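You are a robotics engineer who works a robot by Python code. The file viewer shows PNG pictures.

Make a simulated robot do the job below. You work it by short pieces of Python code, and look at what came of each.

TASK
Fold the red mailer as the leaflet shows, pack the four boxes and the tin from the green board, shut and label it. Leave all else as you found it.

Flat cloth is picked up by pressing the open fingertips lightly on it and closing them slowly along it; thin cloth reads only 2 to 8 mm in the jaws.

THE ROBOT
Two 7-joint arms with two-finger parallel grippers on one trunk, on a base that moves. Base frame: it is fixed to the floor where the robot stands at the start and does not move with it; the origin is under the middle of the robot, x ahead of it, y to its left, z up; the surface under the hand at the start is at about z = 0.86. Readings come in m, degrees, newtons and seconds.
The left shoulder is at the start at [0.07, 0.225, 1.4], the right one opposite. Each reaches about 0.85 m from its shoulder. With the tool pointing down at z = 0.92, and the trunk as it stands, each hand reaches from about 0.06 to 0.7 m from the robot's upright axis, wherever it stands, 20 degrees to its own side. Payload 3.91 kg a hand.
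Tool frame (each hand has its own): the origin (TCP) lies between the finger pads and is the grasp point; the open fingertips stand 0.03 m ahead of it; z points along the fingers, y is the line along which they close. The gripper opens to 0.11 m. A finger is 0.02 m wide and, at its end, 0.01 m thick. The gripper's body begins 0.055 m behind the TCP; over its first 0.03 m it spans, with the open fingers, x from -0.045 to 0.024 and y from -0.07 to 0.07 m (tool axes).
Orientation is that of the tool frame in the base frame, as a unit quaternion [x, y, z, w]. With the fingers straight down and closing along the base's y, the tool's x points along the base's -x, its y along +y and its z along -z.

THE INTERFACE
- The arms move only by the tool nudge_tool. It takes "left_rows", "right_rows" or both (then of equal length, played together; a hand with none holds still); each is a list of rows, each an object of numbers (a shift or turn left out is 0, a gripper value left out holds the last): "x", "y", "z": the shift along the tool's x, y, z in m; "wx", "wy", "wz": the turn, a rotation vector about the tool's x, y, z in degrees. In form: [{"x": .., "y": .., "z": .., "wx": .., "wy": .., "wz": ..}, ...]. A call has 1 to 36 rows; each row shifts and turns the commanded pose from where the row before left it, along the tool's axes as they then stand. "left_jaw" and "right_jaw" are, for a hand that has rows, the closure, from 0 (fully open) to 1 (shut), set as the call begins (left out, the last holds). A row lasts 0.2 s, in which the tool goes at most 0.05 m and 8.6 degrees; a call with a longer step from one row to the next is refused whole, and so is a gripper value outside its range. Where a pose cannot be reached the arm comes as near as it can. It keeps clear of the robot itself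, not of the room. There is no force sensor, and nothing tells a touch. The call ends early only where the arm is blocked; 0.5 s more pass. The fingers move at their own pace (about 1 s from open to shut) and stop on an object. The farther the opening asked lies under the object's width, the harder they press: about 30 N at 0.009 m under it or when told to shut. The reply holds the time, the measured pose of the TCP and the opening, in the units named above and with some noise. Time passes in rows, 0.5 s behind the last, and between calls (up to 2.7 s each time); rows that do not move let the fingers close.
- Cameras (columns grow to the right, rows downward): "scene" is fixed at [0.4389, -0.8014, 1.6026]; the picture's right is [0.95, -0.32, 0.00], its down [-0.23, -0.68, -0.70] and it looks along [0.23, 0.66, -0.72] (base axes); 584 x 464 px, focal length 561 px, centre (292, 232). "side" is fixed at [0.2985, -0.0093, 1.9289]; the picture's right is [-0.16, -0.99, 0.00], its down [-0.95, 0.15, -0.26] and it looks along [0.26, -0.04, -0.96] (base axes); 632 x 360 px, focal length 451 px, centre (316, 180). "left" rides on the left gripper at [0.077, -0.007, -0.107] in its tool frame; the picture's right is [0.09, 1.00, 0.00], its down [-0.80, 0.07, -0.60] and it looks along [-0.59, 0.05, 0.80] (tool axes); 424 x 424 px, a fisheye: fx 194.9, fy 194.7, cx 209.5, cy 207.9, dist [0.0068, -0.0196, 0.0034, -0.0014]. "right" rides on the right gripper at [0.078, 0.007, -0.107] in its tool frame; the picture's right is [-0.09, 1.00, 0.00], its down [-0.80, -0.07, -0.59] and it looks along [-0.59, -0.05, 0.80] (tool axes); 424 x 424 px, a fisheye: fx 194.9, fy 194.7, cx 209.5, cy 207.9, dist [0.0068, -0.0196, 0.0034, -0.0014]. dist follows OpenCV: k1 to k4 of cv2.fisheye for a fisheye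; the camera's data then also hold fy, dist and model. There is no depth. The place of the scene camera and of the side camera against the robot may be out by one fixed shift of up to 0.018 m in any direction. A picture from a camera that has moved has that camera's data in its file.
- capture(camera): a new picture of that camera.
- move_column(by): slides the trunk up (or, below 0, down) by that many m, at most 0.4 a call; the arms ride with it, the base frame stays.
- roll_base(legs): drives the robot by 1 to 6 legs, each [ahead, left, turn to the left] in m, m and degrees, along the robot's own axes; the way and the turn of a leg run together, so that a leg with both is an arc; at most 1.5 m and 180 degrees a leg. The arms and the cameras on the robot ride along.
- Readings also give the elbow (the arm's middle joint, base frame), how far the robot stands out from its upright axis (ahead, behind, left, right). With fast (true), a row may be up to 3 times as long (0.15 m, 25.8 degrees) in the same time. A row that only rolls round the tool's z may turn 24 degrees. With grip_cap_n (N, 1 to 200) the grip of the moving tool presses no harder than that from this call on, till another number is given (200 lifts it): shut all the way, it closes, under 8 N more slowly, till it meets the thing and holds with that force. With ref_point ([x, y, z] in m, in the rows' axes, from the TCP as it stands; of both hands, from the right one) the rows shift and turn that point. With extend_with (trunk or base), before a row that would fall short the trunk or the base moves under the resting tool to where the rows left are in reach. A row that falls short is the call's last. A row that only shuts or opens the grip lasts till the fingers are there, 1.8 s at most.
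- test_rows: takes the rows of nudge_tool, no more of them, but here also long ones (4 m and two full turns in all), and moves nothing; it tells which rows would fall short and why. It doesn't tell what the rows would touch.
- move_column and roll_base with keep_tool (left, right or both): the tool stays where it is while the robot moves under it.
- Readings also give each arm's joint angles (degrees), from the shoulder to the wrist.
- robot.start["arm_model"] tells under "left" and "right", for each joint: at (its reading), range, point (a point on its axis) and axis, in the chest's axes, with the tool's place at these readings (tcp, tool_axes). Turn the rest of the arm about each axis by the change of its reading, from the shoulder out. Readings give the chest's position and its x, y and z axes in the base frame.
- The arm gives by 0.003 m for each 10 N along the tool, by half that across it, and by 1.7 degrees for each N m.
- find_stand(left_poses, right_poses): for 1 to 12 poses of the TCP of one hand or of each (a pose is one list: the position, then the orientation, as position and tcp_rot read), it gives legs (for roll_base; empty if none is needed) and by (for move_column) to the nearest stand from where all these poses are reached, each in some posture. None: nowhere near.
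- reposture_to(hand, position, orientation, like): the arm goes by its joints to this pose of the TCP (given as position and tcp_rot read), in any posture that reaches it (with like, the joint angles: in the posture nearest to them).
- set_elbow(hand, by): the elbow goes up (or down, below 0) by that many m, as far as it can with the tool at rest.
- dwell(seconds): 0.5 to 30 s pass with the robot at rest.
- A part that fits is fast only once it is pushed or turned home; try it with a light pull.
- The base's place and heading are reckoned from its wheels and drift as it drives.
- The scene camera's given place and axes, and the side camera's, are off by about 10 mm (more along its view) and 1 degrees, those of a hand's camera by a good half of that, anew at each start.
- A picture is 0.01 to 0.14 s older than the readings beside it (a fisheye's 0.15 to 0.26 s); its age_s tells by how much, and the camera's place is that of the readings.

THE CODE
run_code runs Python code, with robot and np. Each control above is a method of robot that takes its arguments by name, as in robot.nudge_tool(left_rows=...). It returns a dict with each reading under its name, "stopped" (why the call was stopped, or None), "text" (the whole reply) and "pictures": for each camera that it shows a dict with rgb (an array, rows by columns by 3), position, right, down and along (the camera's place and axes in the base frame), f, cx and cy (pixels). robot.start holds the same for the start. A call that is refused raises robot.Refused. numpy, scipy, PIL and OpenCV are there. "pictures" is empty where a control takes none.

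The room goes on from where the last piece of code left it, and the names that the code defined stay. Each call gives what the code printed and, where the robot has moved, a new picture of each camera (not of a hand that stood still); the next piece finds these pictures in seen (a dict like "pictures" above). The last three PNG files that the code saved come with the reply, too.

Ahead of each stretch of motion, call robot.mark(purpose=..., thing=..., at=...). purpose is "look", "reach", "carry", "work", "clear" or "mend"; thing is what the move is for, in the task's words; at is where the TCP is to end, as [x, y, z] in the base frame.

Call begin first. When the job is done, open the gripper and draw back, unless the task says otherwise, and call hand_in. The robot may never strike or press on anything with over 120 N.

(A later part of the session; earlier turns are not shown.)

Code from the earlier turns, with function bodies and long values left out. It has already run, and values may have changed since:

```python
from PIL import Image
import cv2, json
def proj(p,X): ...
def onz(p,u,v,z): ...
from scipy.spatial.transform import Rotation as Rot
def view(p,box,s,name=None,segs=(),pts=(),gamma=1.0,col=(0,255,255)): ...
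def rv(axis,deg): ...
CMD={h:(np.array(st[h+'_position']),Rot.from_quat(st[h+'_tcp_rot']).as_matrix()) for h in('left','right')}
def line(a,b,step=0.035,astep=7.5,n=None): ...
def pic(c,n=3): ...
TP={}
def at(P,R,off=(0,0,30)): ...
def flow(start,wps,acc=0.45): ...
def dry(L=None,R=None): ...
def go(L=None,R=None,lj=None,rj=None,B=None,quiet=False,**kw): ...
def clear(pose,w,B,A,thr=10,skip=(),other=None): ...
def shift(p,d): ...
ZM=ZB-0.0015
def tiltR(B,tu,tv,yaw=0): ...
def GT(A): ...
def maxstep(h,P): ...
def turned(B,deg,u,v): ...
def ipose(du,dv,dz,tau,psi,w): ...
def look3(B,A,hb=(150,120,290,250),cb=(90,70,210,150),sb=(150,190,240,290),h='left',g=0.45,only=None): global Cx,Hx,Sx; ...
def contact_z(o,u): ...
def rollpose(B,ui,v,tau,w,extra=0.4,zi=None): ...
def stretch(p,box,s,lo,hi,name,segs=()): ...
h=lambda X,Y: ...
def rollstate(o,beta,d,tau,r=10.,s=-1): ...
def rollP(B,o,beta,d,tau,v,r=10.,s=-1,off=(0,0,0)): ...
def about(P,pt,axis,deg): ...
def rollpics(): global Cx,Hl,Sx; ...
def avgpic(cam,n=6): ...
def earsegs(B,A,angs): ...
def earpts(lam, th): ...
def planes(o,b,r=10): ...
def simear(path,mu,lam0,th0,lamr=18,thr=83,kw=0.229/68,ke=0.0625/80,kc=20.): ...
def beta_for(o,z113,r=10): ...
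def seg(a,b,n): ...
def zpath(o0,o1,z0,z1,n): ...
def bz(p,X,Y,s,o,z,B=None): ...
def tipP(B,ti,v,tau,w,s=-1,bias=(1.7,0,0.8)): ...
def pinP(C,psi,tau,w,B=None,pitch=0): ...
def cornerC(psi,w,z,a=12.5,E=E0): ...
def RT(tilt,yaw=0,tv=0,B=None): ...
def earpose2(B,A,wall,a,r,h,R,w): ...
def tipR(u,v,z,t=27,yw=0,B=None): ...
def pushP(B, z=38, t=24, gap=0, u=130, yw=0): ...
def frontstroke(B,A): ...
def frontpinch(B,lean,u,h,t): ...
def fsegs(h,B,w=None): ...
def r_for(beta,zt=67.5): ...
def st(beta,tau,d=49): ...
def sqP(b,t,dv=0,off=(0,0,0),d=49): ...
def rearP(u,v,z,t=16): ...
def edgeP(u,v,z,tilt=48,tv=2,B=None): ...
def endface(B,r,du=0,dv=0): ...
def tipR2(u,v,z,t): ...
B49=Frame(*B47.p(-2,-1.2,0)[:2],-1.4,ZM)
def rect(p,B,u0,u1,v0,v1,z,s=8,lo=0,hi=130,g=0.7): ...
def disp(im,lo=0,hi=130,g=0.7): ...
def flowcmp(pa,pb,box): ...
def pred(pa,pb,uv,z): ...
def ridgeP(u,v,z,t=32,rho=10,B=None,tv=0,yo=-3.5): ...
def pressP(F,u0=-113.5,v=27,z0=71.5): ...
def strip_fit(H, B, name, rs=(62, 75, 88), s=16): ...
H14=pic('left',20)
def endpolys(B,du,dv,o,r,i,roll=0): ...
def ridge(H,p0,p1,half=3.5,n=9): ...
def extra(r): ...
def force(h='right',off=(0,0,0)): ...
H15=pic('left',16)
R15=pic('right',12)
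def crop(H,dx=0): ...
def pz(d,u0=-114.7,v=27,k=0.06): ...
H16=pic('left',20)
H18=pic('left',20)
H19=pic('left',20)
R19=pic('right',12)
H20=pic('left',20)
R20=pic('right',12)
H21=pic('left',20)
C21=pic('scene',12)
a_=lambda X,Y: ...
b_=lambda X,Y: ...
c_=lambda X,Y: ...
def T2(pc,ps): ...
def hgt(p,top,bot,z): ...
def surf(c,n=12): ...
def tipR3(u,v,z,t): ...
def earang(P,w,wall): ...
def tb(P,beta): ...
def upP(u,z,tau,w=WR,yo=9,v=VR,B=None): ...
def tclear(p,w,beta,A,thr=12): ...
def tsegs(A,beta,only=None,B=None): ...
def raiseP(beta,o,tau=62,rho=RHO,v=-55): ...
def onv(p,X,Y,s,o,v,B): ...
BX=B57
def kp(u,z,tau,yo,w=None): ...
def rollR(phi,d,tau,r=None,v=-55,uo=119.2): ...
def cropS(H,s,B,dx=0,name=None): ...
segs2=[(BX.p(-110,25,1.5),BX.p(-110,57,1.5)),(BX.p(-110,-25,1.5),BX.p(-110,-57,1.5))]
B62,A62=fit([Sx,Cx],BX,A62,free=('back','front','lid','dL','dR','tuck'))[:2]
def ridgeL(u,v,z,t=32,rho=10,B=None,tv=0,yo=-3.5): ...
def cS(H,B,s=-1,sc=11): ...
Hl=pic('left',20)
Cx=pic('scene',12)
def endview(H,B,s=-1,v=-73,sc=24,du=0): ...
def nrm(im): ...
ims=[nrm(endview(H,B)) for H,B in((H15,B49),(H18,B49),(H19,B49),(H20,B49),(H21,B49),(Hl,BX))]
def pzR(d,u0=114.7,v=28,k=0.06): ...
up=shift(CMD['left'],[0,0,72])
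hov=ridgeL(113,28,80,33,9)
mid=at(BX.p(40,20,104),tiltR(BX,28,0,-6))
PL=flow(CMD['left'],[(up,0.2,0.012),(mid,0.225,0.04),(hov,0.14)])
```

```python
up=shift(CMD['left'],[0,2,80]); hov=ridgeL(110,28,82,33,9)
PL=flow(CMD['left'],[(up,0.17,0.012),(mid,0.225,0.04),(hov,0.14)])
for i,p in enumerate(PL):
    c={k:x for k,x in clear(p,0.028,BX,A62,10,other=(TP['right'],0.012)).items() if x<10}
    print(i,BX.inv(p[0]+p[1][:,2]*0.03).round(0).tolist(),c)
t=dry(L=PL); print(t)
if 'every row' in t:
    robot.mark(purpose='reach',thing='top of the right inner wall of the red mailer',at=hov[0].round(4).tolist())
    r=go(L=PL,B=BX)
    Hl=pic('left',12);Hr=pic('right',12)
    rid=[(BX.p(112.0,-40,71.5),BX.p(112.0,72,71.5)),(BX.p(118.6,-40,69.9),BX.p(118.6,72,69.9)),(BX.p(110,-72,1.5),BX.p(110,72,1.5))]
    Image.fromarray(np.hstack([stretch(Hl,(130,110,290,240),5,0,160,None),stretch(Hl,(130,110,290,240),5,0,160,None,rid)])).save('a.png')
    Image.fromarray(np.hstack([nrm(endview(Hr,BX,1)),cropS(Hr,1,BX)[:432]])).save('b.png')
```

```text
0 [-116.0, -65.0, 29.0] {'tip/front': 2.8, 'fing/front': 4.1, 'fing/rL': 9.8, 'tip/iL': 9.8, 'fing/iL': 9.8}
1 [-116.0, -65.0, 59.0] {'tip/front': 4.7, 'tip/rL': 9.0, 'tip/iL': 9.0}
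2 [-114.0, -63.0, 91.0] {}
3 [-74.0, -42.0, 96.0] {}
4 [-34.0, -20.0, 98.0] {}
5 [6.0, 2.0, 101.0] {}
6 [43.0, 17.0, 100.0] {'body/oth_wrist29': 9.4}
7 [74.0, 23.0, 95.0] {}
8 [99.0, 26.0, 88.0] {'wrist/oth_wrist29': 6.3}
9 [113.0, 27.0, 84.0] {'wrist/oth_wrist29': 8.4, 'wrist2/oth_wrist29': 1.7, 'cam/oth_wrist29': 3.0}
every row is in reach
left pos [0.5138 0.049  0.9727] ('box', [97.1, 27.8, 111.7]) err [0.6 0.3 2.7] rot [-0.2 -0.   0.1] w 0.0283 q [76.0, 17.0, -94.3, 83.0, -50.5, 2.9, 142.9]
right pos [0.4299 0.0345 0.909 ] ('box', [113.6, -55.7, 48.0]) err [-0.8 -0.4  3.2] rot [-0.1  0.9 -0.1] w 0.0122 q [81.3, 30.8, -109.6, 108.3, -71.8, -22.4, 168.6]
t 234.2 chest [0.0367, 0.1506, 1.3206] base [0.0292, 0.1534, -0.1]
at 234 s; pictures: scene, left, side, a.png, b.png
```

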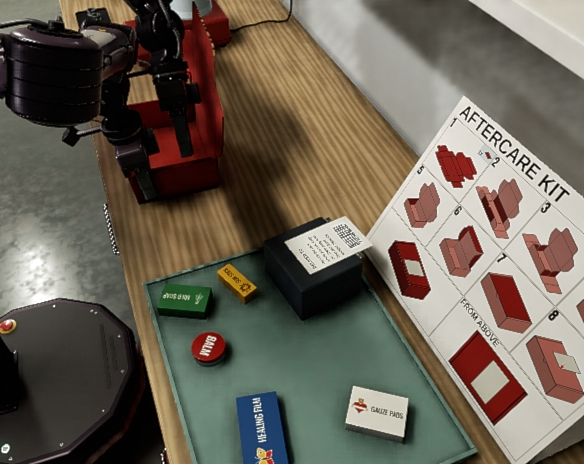

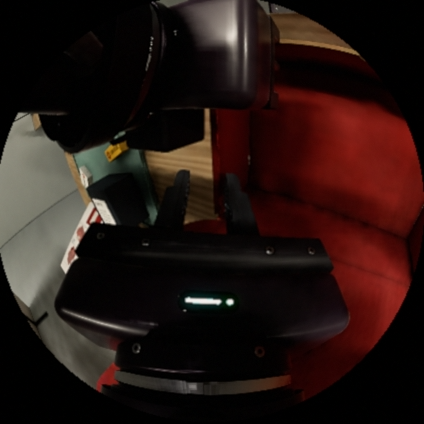

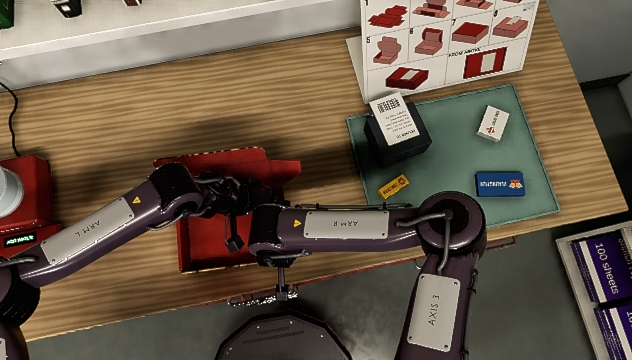

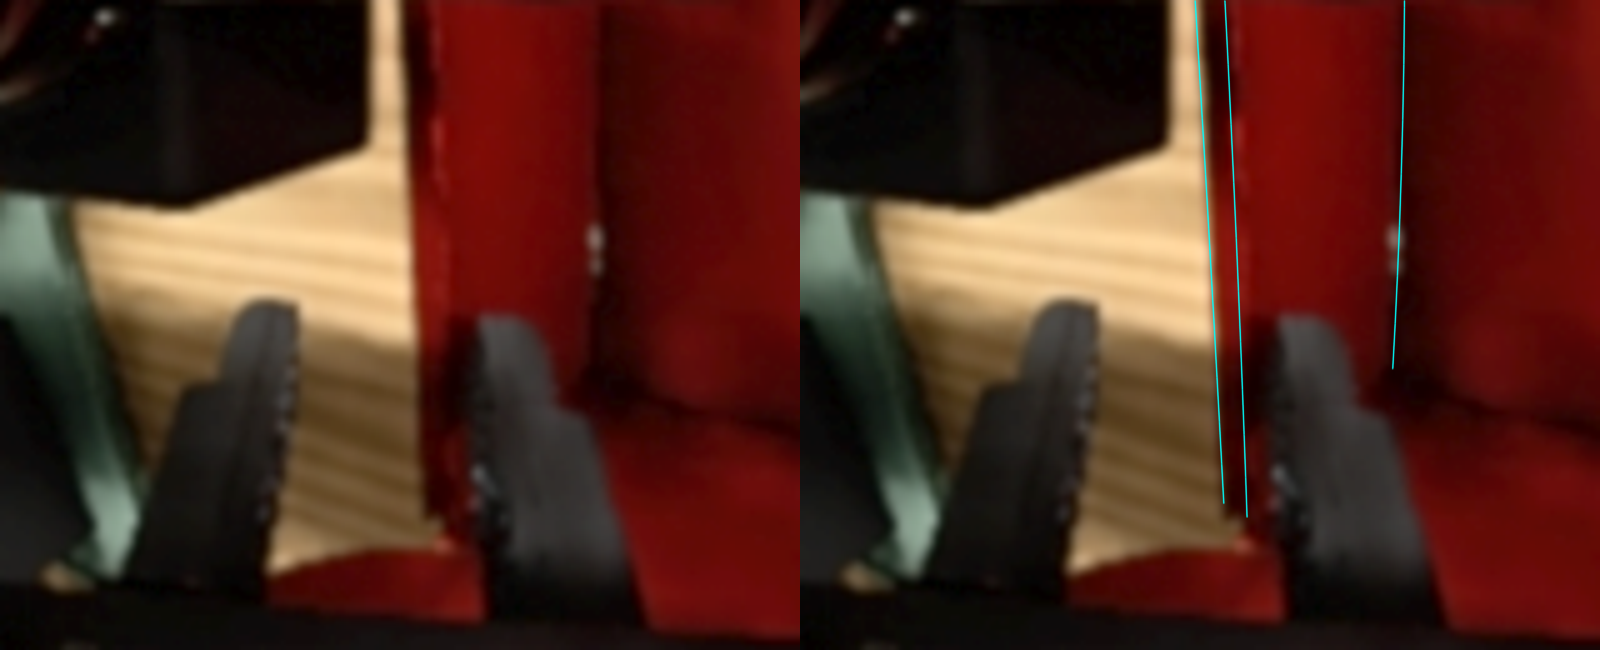

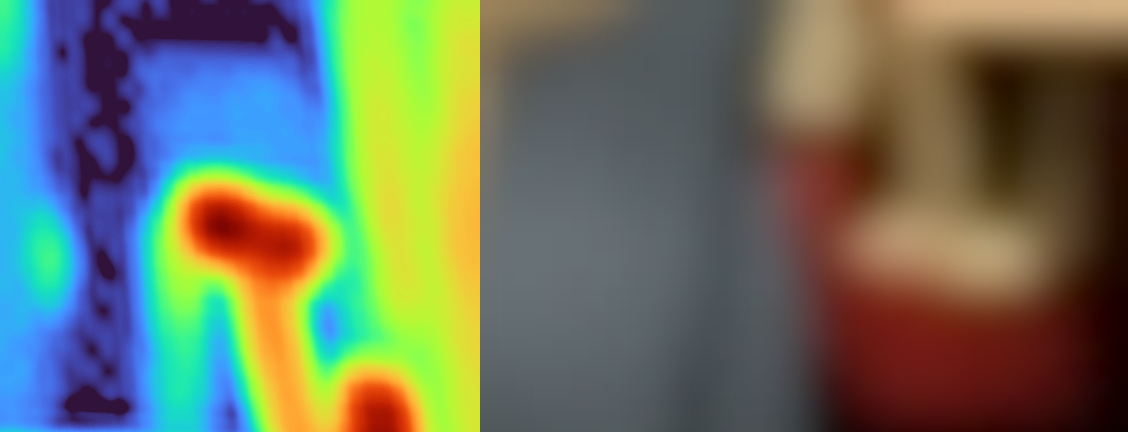

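```python
for q in((130+436/5,110+130/5),(130+443/5,110+300/5),(130+446/5,110+420/5)):
    print([BX.inv(onz(Hl,q[0]-0.4,q[1],ZM+z/1000)).round(1) for z in(71.5,)])
for q in((130+408/5,110+130/5),(130+417/5,110+300/5),(130+421/5,110+420/5)):
    print('outer',[BX.inv(onz(Hl,q[0]-0.4,q[1],ZM+z/1000)).round(1) for z in(69.9,)])
h2=ridgeL(112,28,73,33,9)
P=[hov]+line(hov,h2,n=3)
print(dry(L=P))
robot.mark(purpose='reach',thing='top of the right inner wall of the red mailer',at=h2[0].round(4).tolist())
r=go(L=line(hov,h2,n=4),lj=1.0,B=BX)
HL1=pic('left',12);HR1=pic('right',12)
p_,R_=TP['left']
fs=[(p_+R_@np.array(a)/1000,p_+R_@np.array(b)/1000) for a,b in [((10,-9,30),(10,9,30)),((10,-9,30),(10,-9,8)),((10,9,30),(10,9,8)),((10,0,30),(10,0,8))]]
Image.fromarray(np.hstack([stretch(HL1,(180,130,260,220),9,0,130,None),stretch(HL1,(180,130,260,220),9,0,130,None,rid+fs)])).save('a.png')
```

```text
[array([111. ,  -8.2,  71.5])]
[array([111.1,  23.1,  71.5])]
[array([111.4,  48.6,  71.5])]
outer [array([117.5,  -7. ,  69.9])]
outer [array([117.6,  25.3,  69.9])]
outer [array([118.1,  51.6,  69.9])]
every row is in reach
left pos [0.5133 0.0474 0.9606] ('box', [98.8, 27.3, 99.6]) err [ 0.2 -0.1 -0.4] rot [-0.2  0.1  0. ] w 0.0 q [75.1, 16.4, -94.7, 82.0, -49.8, 2.6, 142.1]
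right pos [0.43   0.0345 0.9091] ('box', [113.6, -55.7, 48.1]) err [-0.8 -0.4  3.2] rot [-0.1  0.9 -0.1] w 0.0122 q [81.2, 30.8, -109.6, 108.3, -71.8, -22.4, 168.6]
t 235.3 chest [0.0367, 0.1505, 1.3206] base [0.0292, 0.1534, -0.1]
at 235 s; pictures: scene, left, side, a.png
```

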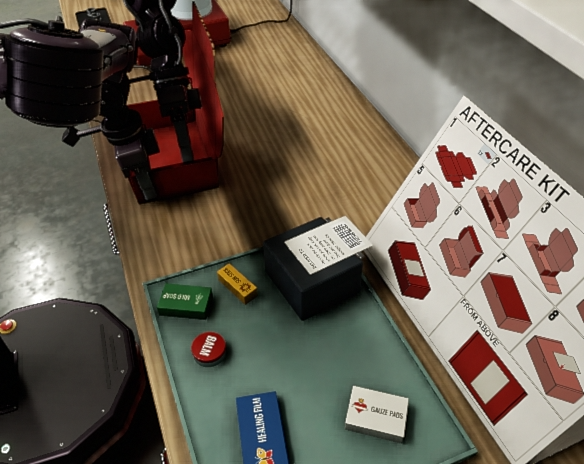

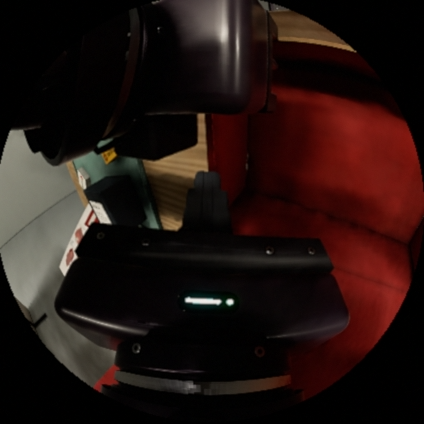

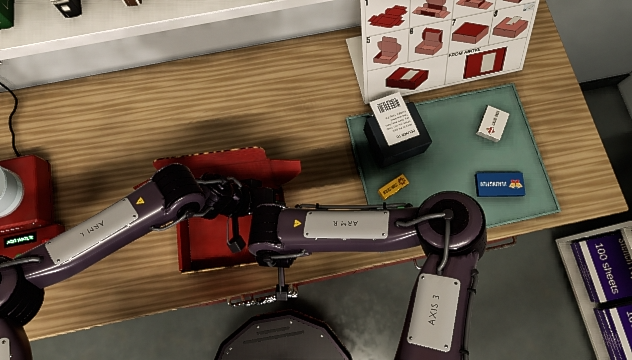

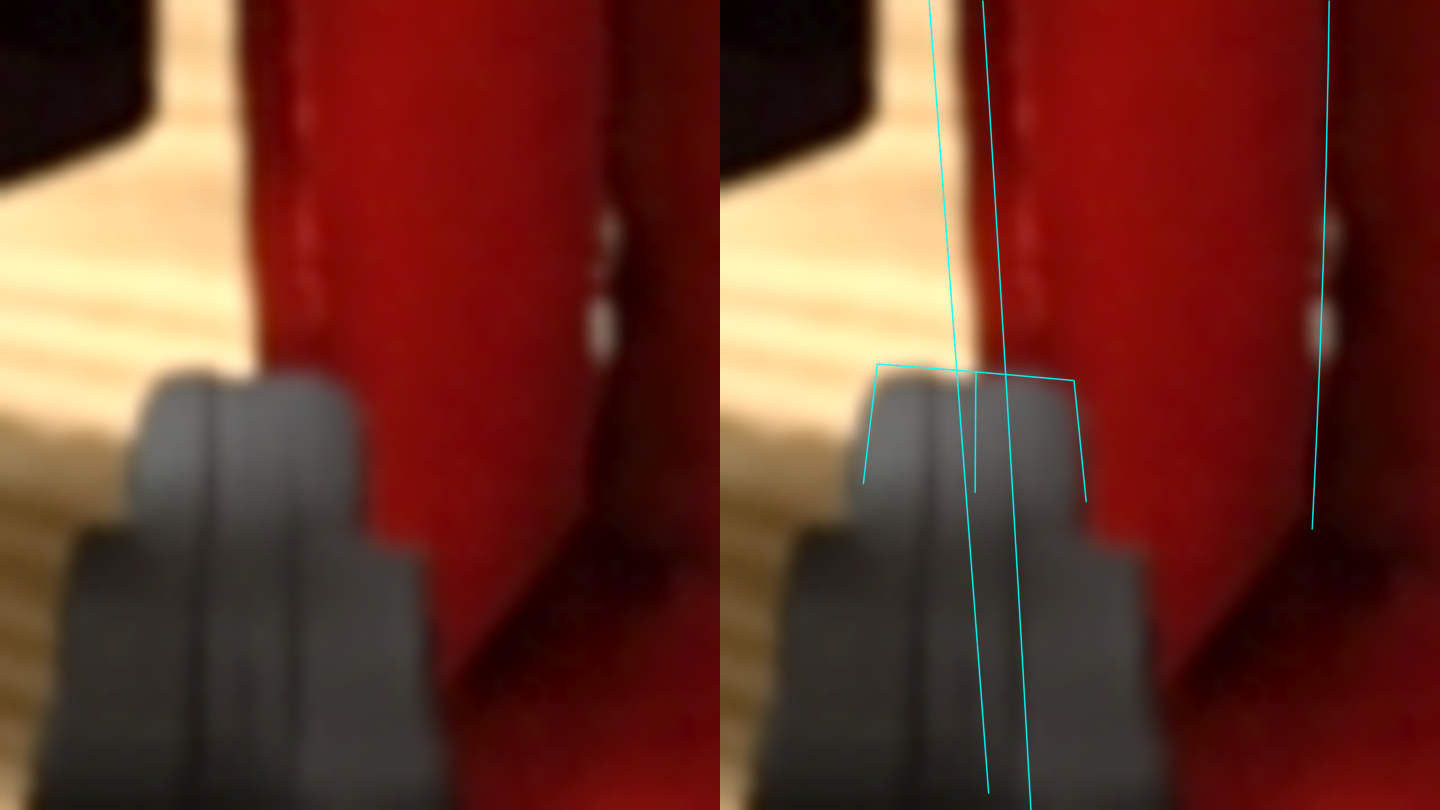

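```python
Image.fromarray(np.hstack([stretch(R,(165,140,245,215),6,0,110,None)[:,::-1] for R in(R15,R19,R20)])).save('a.png')
print(BX.inv(R15['position']),BX.inv(R19['position']),BX.inv(HL1['position']))
```

```text
[-42.17391802 -54.72819649 193.5018574 ] [-42.16452509 -54.14487741 182.55181868] [ 31.33506197 -53.09232339 192.1670031 ]
at 235 s; pictures: a.png
```

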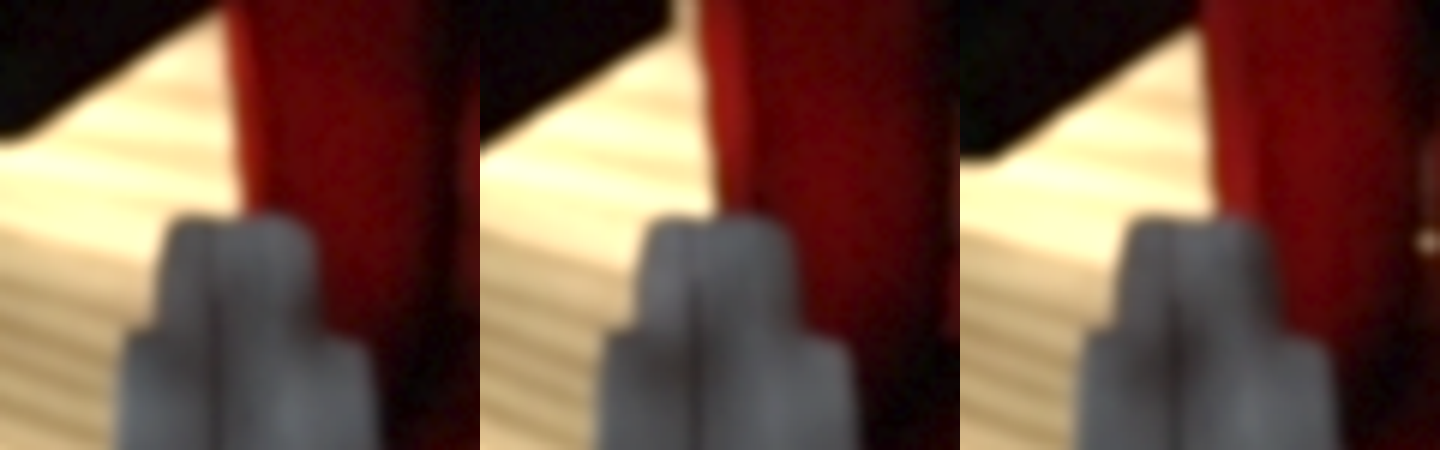

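```python
def pzR(d,u0=112.0,v=28,k=0.06): return ridgeL(u0-k*max(d,0),v,72.5-d,33,9)
P=[pzR(d) for d in(2,6,11,16,20,22.5,23)]
t=dry(L=P); print(t)
if 'every row' in t:
    robot.mark(purpose='work',thing='right inner wall of the red mailer (press its tabs home)',at=P[-1][0].round(4).tolist())
    r=go(L=P,B=BX); extra(r); print(force('left'))
    HL2=pic('left',12);HR2=pic('right',16)
    Image.fromarray(np.hstack([stretch(H,(180,130,270,220),8,0,110,None) for H in(HL1,HL2)])).save('a.png')
    Image.fromarray(np.vstack([np.hstack([nrm(endview(H,BX,1)) for H in(HR1,HR2)]),np.hstack([cropS(H,1,BX)[72:504,84:564] for H in(HR1,HR2)])])).save('b.png')
```

```text
every row is in reach
left pos [0.5144 0.0478 0.9565] ('box', [98.4, 28.4, 95.5]) err [ 1.2  0.9 19. ] rot [-0.3 -1.5 -0.1] w 0.0 q [73.8, 16.5, -94.4, 80.5, -48.5, 3.8, 140.1]
right pos [0.4298 0.0345 0.9062] ('box', [113.6, -55.9, 45.2]) err [-0.7 -0.5  0.4] rot [ 0.3  0.7 -0.3] w 0.0124 q [81.0, 30.8, -109.8, 107.5, -71.4, -22.6, 168.1]
t 236.9 chest [0.0322, 0.1533, 1.3201] base [0.0292, 0.1535, -0.1]
along 50 N, across by twist 30 N, across defl 11.8 mm
at 237 s; pictures: scene, left, side, a.png, b.png
```

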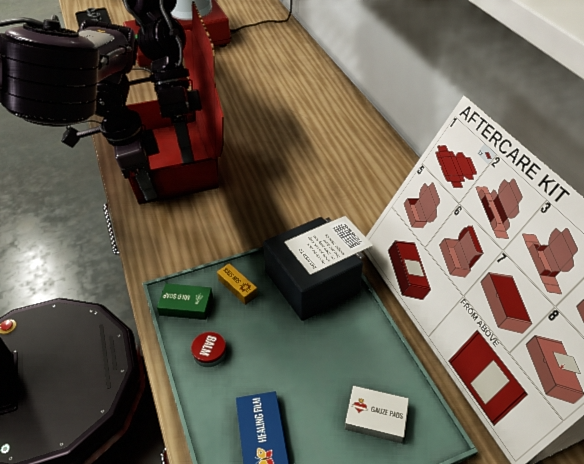

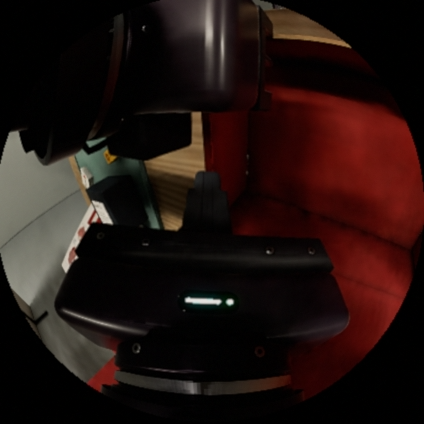

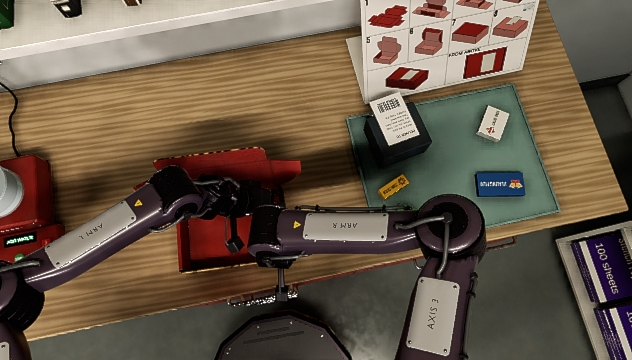

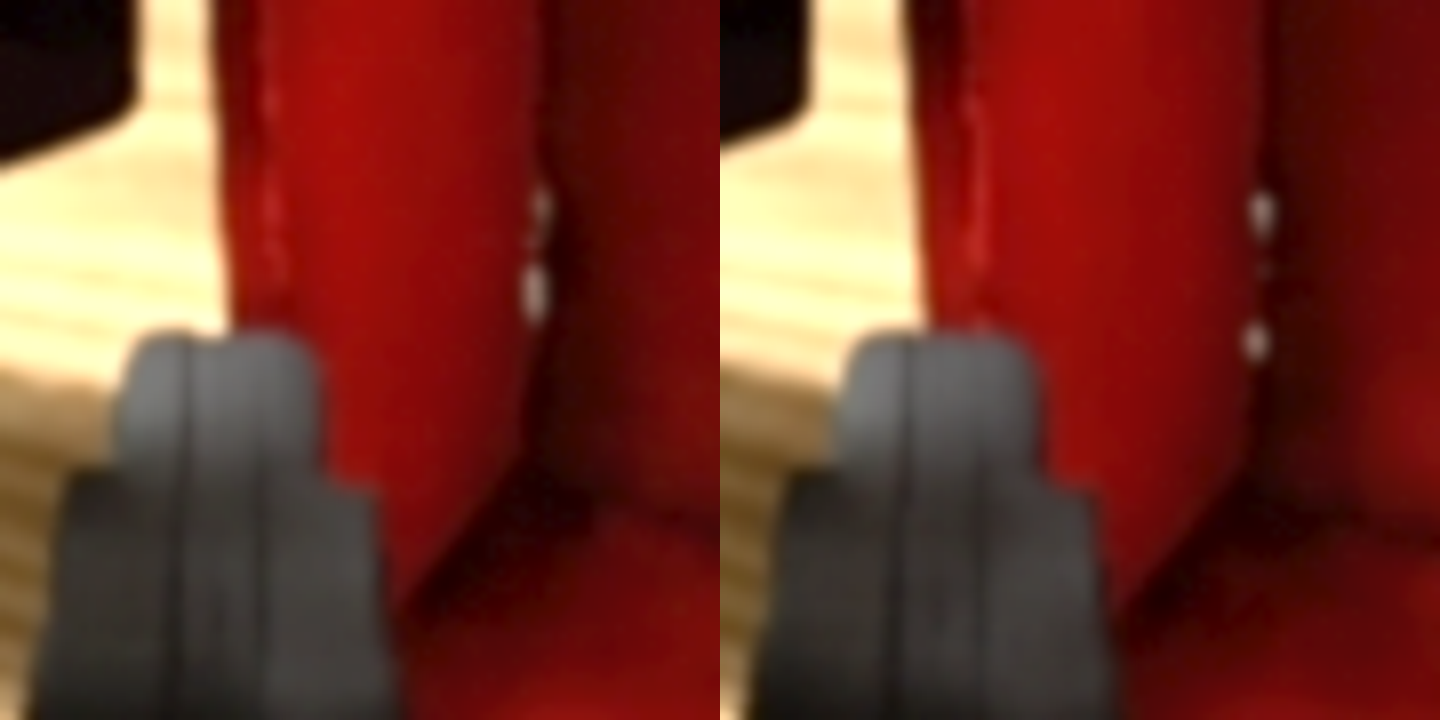

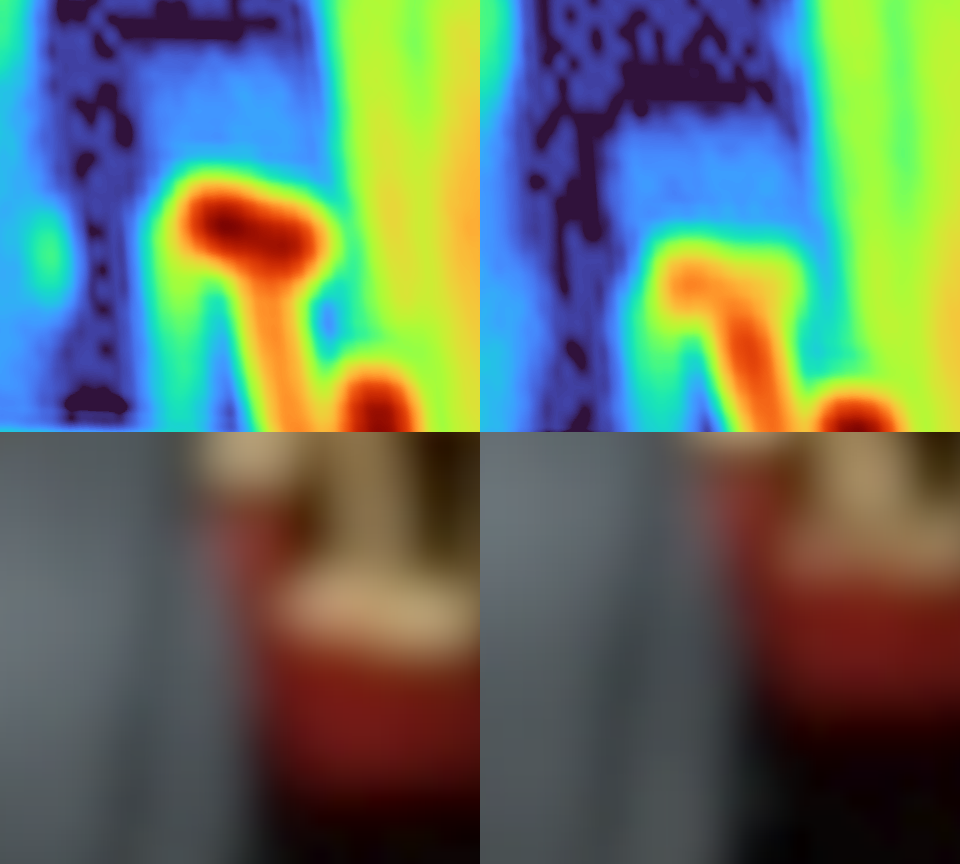

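```python
P=[pzR(d) for d in(26,28.5,29.5)]
robot.mark(purpose='work',thing='right inner wall of the red mailer (press its tabs home)',at=P[-1][0].round(4).tolist())
r=go(L=P,B=BX); extra(r); print(force('left'))
HL3=pic('left',16);HR3=pic('right',16)
Image.fromarray(np.hstack([stretch(H,(180,130,270,220),8,0,110,None) for H in(HL2,HL3)])).save('a.png')
def raw(H,b=(186,186,222,222),s=13): return view(H,b,s,gamma=0.6)
Image.fromarray(np.vstack([np.hstack([nrm(endview(H,BX,1)) for H in(HR1,HR2,HR3)]),np.hstack([np.pad(raw(H),((0,0),(6,6),(0,0))) for H in(HR1,HR2,HR3)])])).save('b.png')
```

```text
left pos [0.5137 0.0478 0.9562] ('box', [98.4, 27.6, 95.2]) err [ 1.6  0.2 25.2] rot [-0.3 -2.1 -0.3] w 0.0 q [73.5, 16.6, -94.3, 80.2, -48.1, 4.2, 139.6]
right pos [0.4297 0.0345 0.9062] ('box', [113.6, -56.0, 45.2]) err [-0.8 -0.6  0.3] rot [ 0.2  0.7 -0.3] w 0.0124 q [81.0, 30.8, -109.8, 107.3, -71.3, -22.5, 167.9]
t 238.3 chest [0.0313, 0.1531, 1.3211] base [0.0292, 0.1535, -0.1]
along 66 N, across by twist 41 N, across defl 15.7 mm
at 238 s; pictures: scene, side, a.png, b.png
```

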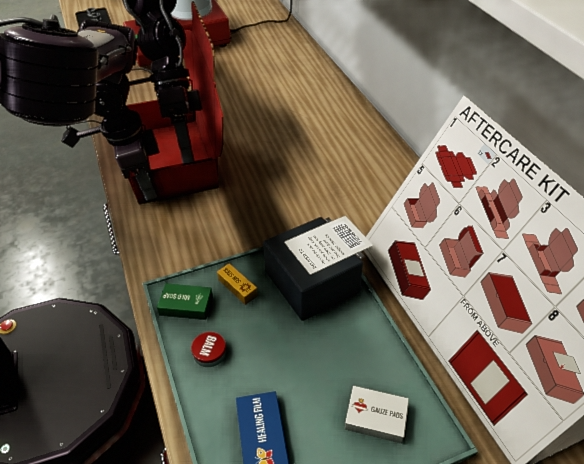

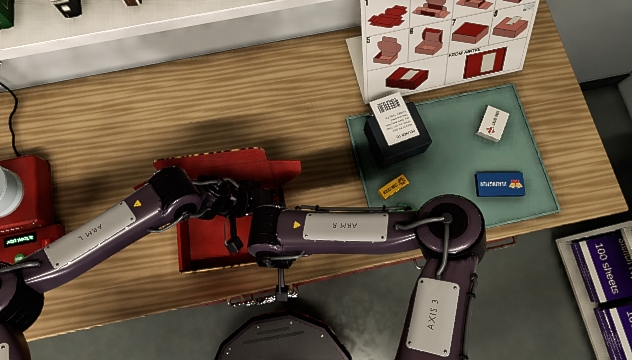

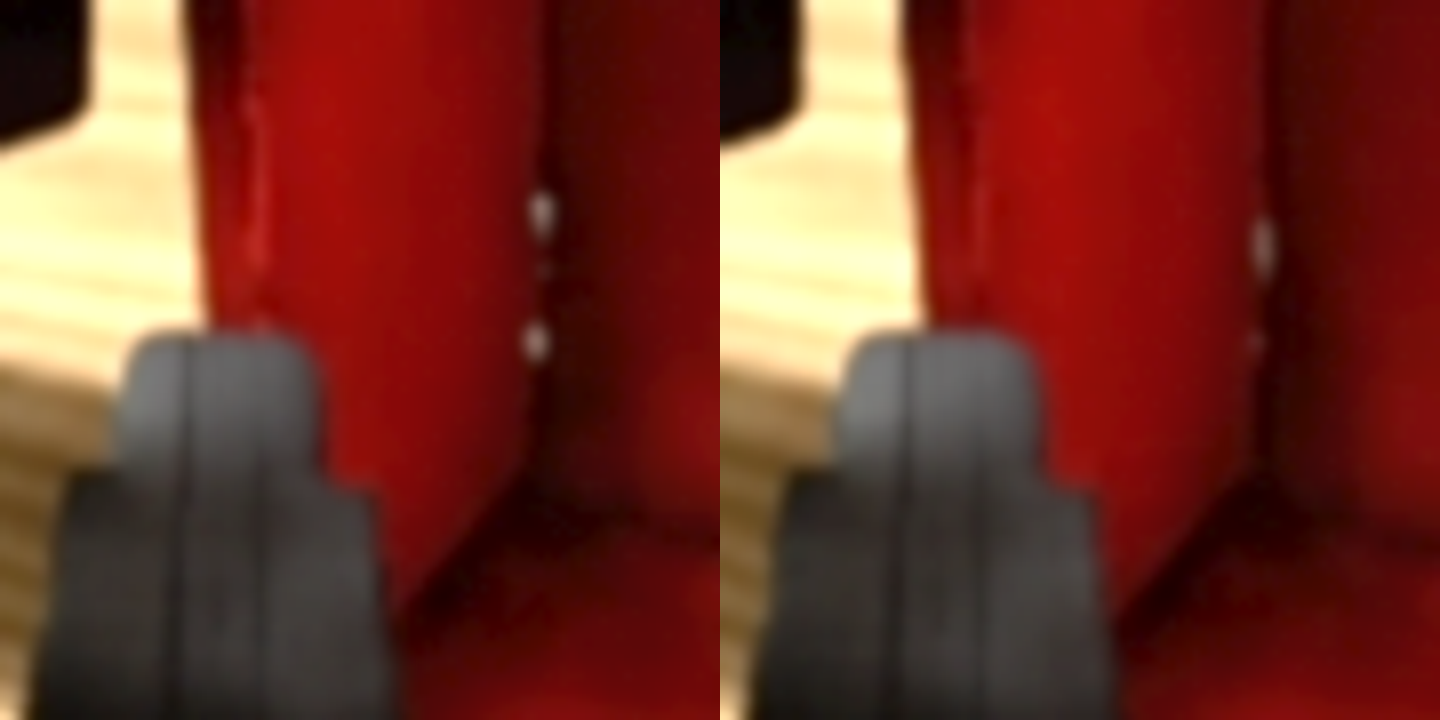

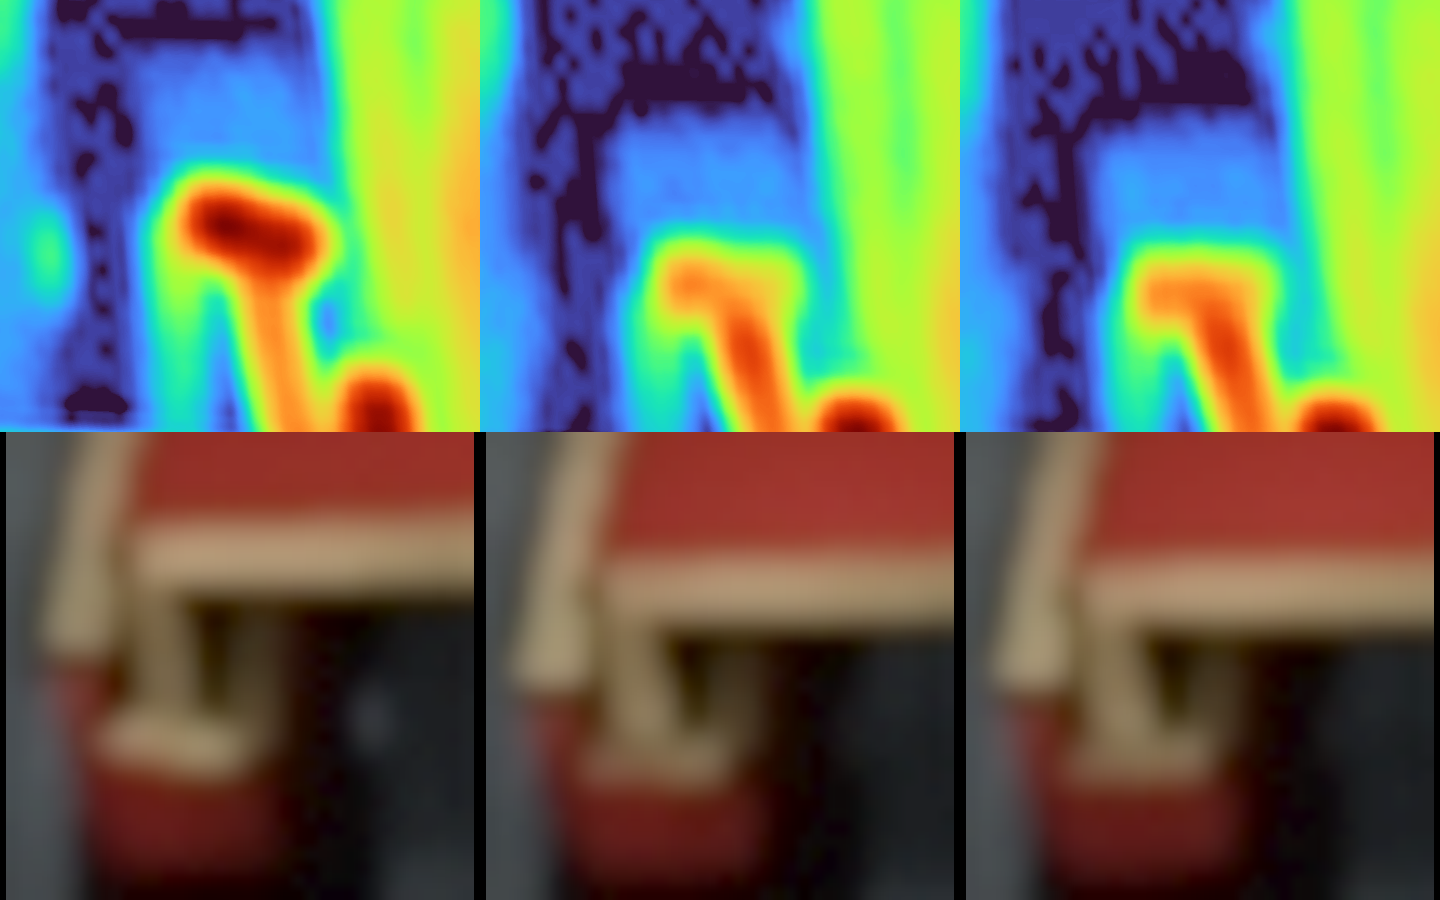

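```python
P=[pzR(d) for d in(25,18,10,2,-5,-9)]
robot.mark(purpose='clear',thing='right wall of the red mailer',at=P[-1][0].round(4).tolist())
r=go(L=P,B=BX); extra(r)
HL4=pic('left',16);HR4=pic('right',16)
Image.fromarray(np.hstack([stretch(H,(180,130,270,220),8,0,110,None) for H in(HL1,HL4)])).save('a.png')
Image.fromarray(np.vstack([np.hstack([nrm(endview(H,BX,1)) for H in(HR1,HR3,HR4)]),np.hstack([np.pad(raw(H),((0,0),(6,6),(0,0))) for H in(HR1,HR3,HR4)])])).save('b.png')
```

```text
left pos [0.5141 0.0483 0.9691] ('box', [97.8, 28.1, 108.1]) err [-0.8  0.6 -0.5] rot [-0.3  0.1  0.1] w 0.0 q [76.0, 16.7, -94.3, 82.9, -50.5, 2.9, 143.0]
right pos [0.4304 0.0349 0.9064] ('box', [113.2, -55.3, 45.4]) err [-1.1  0.1  0.6] rot [ 0.2  1.  -0.3] w 0.0123 q [81.2, 30.9, -109.7, 108.6, -71.8, -22.8, 168.9]
t 240.4 chest [0.0373, 0.1498, 1.3189] base [0.0293, 0.1535, -0.1]
at 240 s; pictures: scene, left, side, a.png, b.png
```

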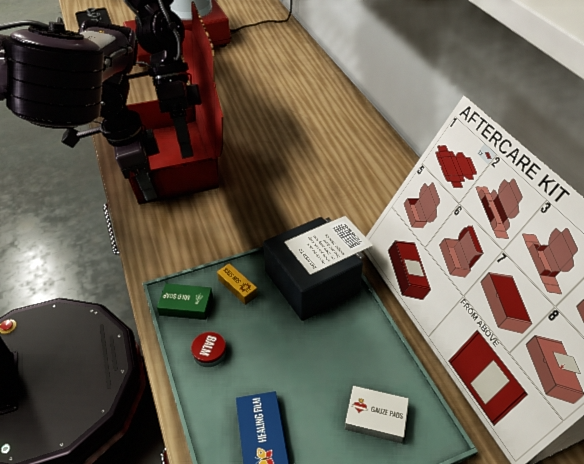

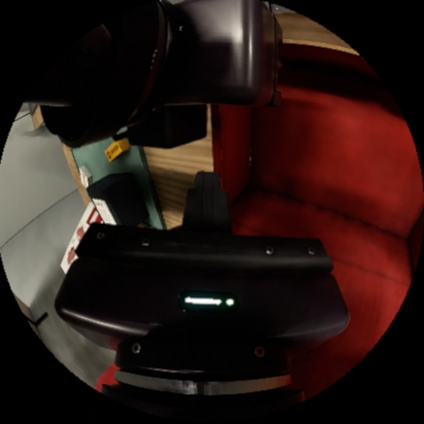

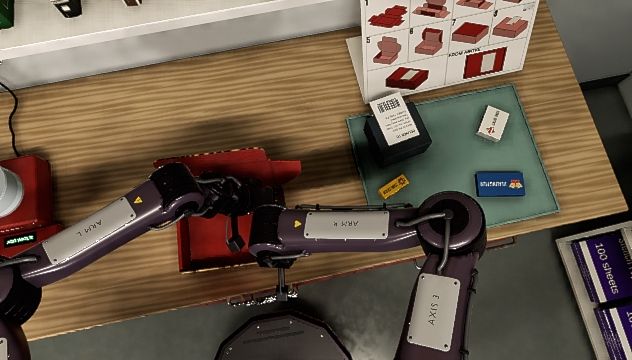

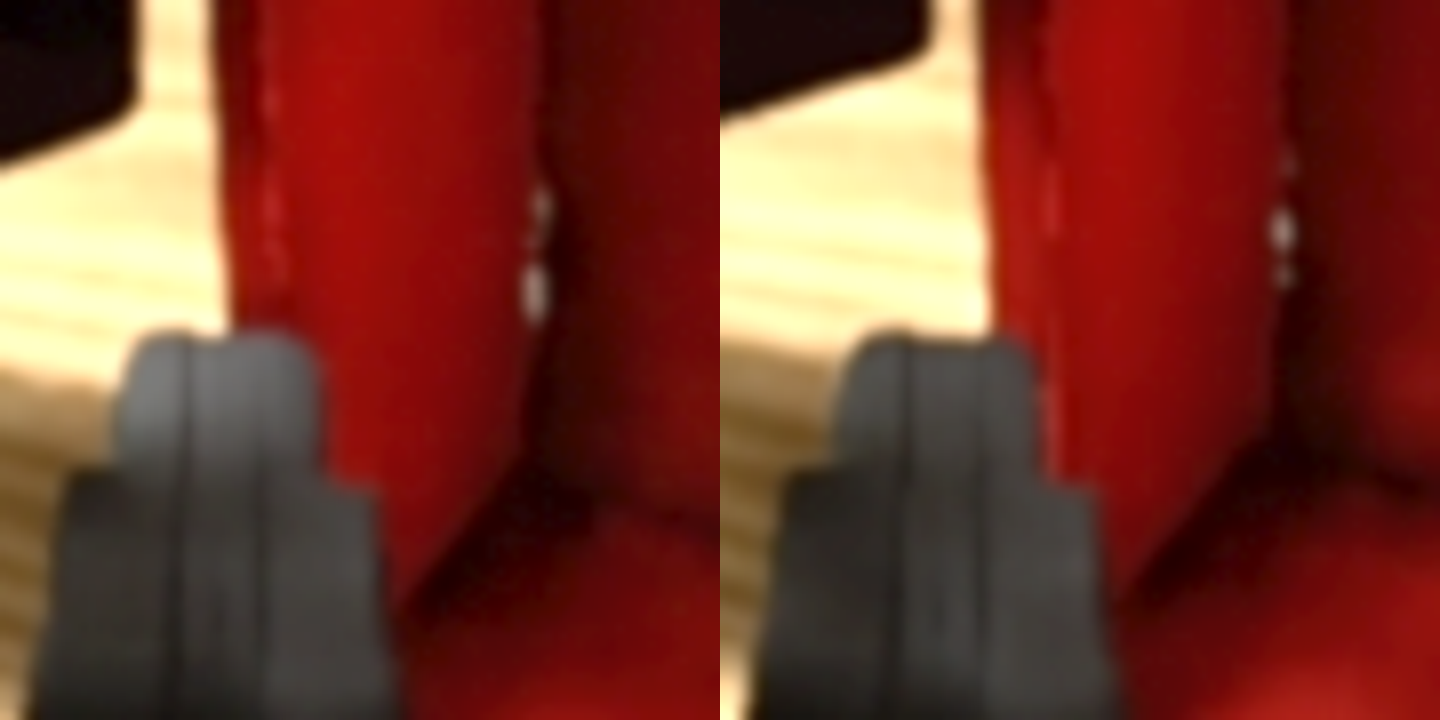

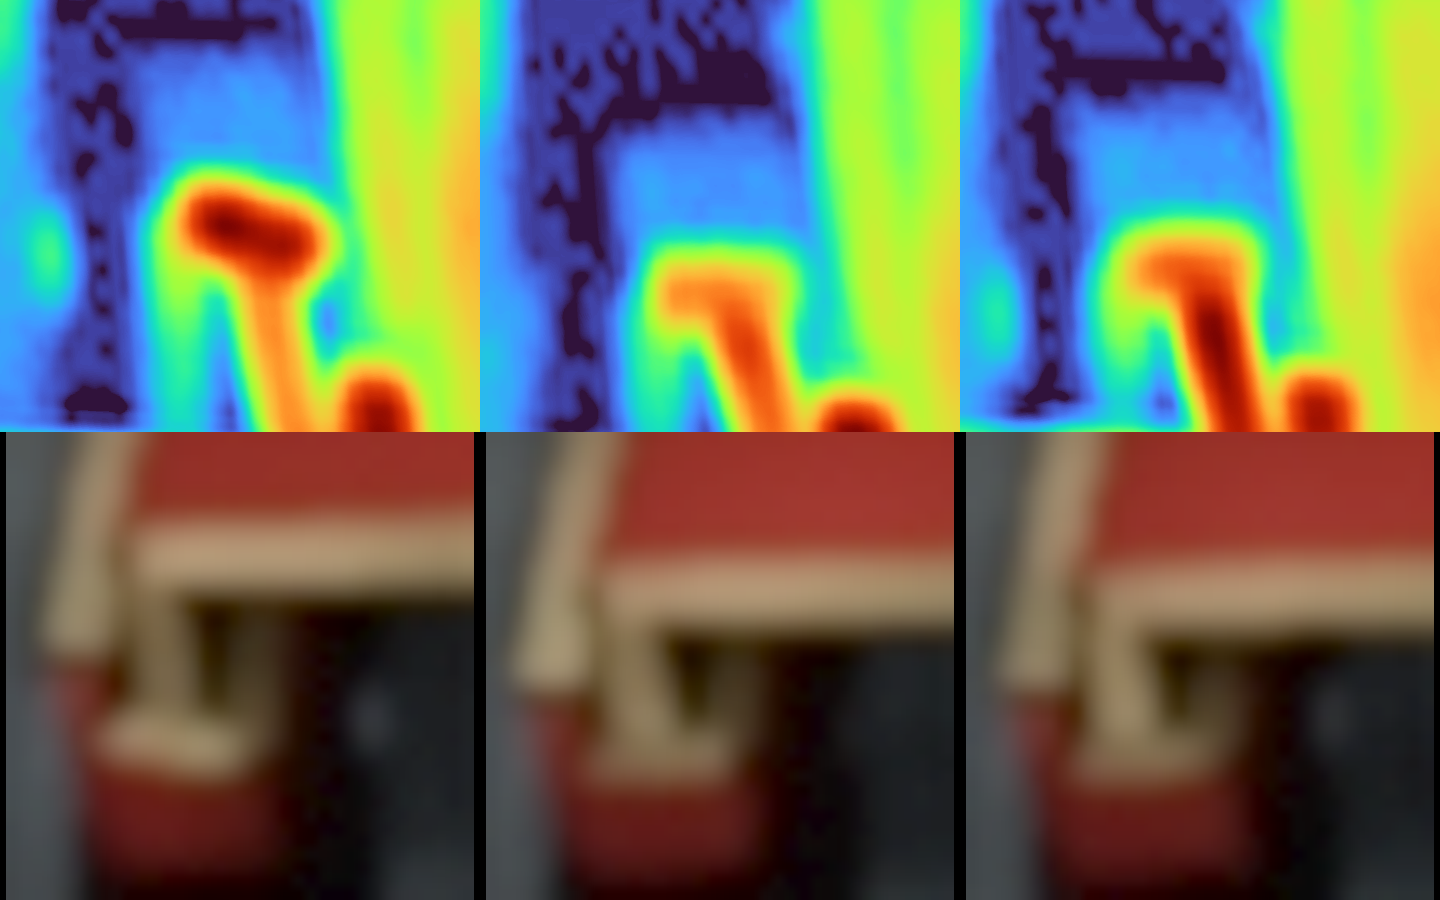

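```python
Rn=about(CMD['right'],BX.p(114.0,-55,45),BX.v,0)
Rv=rv(BX.u,3)@BX.R(0,0)
Ro=(BX.p(114.0,-54.5,46),Rv)
print(np.degrees(Rot.from_matrix(Ro[1]@CMD['right'][1].T).as_rotvec())@BX.M)
robot.mark(purpose='work',thing='right inner wall of the red mailer (check that its tabs hold)',at=Ro[0].round(4).tolist())
r=go(R=[CMD['right'],CMD['right']][:1]+line(CMD['right'],Ro,n=2),rj=1-0.030/0.11,B=BX,grip_cap_n=200)
HR5=pic('right',16); HL5=pic('left',16)
Image.fromarray(np.hstack([view(HR5,(150,140,270,240),6,gamma=0.5),stretch(HL5,(180,130,270,230),6,0,110,None)])).save('a.png')
Image.fromarray(np.hstack([nrm(endview(H,BX,1)) for H in(HR1,HR4,HR5)])).save('b.png')
```

```text
[-3.99746079  4.98198465  0.43586718]
left pos [0.5142 0.0483 0.9688] ('box', [97.8, 28.2, 107.8]) err [-0.8  0.8 -0.7] rot [-0.3  0.1  0.1] w 0.0 q [76.0, 16.7, -94.3, 82.9, -50.5, 2.8, 143.0]
right pos [0.4311 0.0345 0.9063] ('box', [113.6, -54.6, 45.3]) err [-0.4 -0.1 -0.7] rot [ 0.1  0.  -0.1] w 0.0303 q [80.5, 34.3, -108.1, 107.6, -68.7, -17.6, 163.0]
t 242.4 chest [0.0375, 0.1498, 1.3189] base [0.0292, 0.1534, -0.1]
at 242 s; pictures: scene, right, side, a.png, b.png
```

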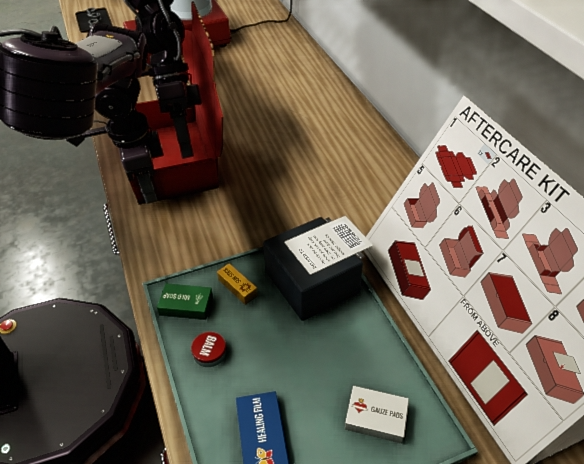

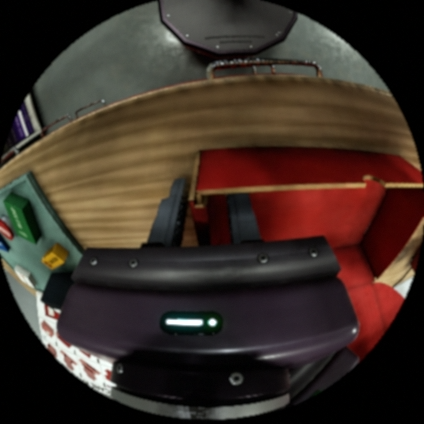

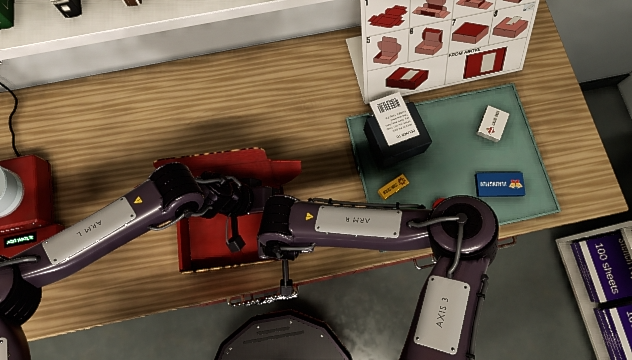

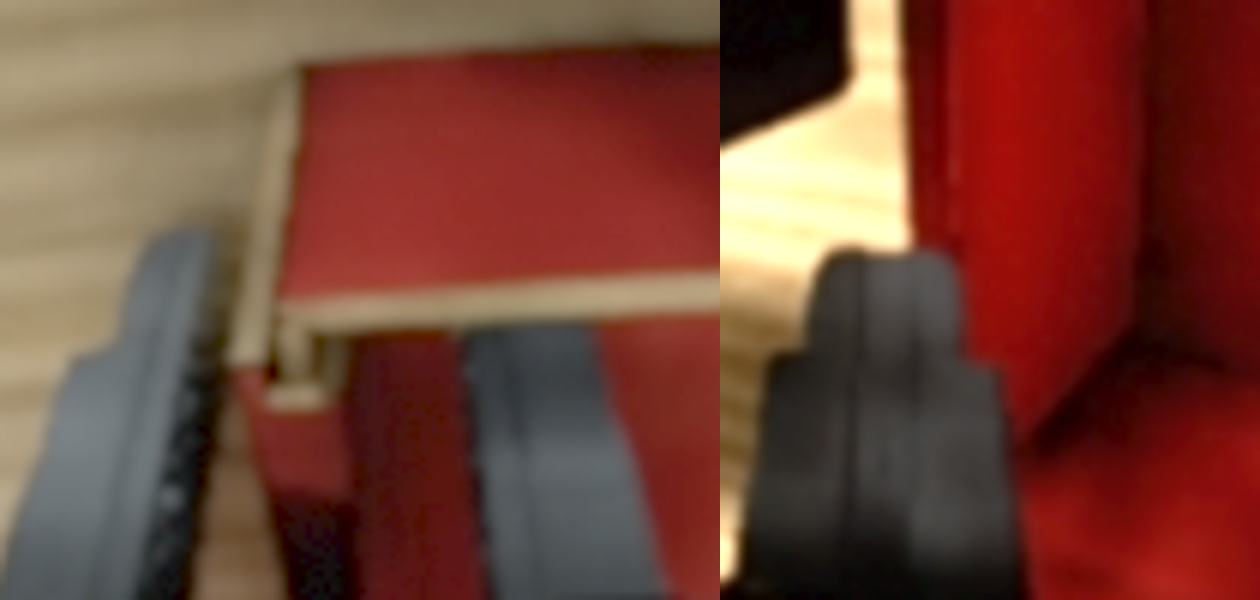

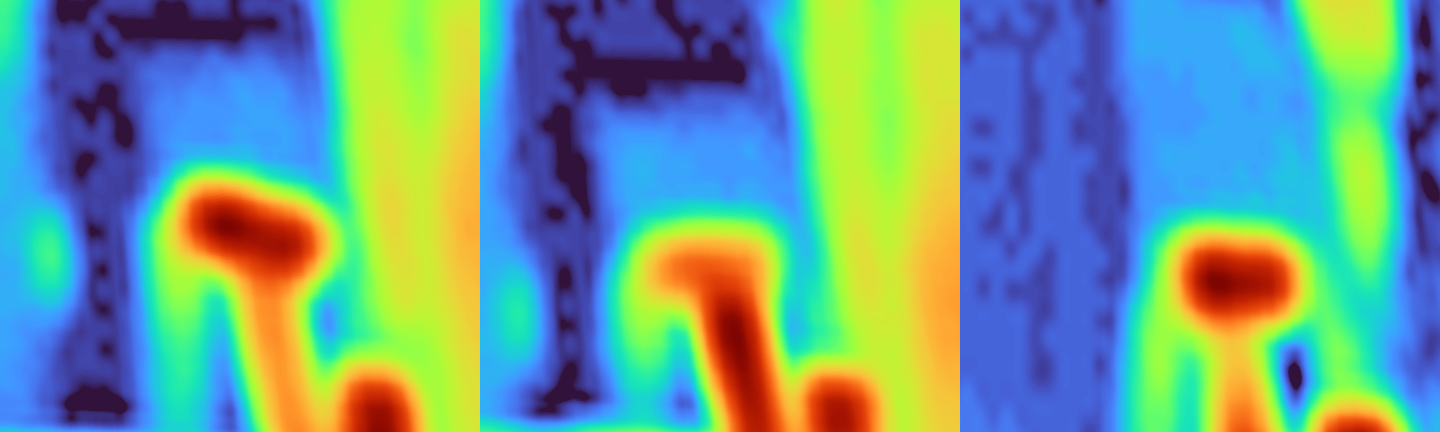

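```python
Cx=pic('scene',16);Sx=pic('side',8)
print([proj(HR5,q).round(0) for sg in segs2 for q in sg],[proj(HL5,q).round(0) for sg in segs2 for q in sg],[proj(Sx,q).round(0) for sg in segs2 for q in sg])
Image.fromarray(np.hstack([stretch(HR5,(344,170,424,270),8,0,120,None),stretch(HL5,(344,170,424,270),8,0,80,None)])).save('a.png')
Image.fromarray(np.hstack([stretch(Cx,(125,90,195,150),10,0,110,None),stretch(Sx,(165,205,235,265),10,0,110,None)])).save('b.png')
```

```text
[array([373., 220.]), array([364., 236.]), array([386., 192.]), array([395., 170.])] [array([423., 205.]), array([412., 227.]), array([438., 164.]), array([444., 136.])] [array([189., 227.]), array([188., 214.]), array([190., 249.]), array([191., 263.])]
at 242 s; pictures: a.png, b.png
```

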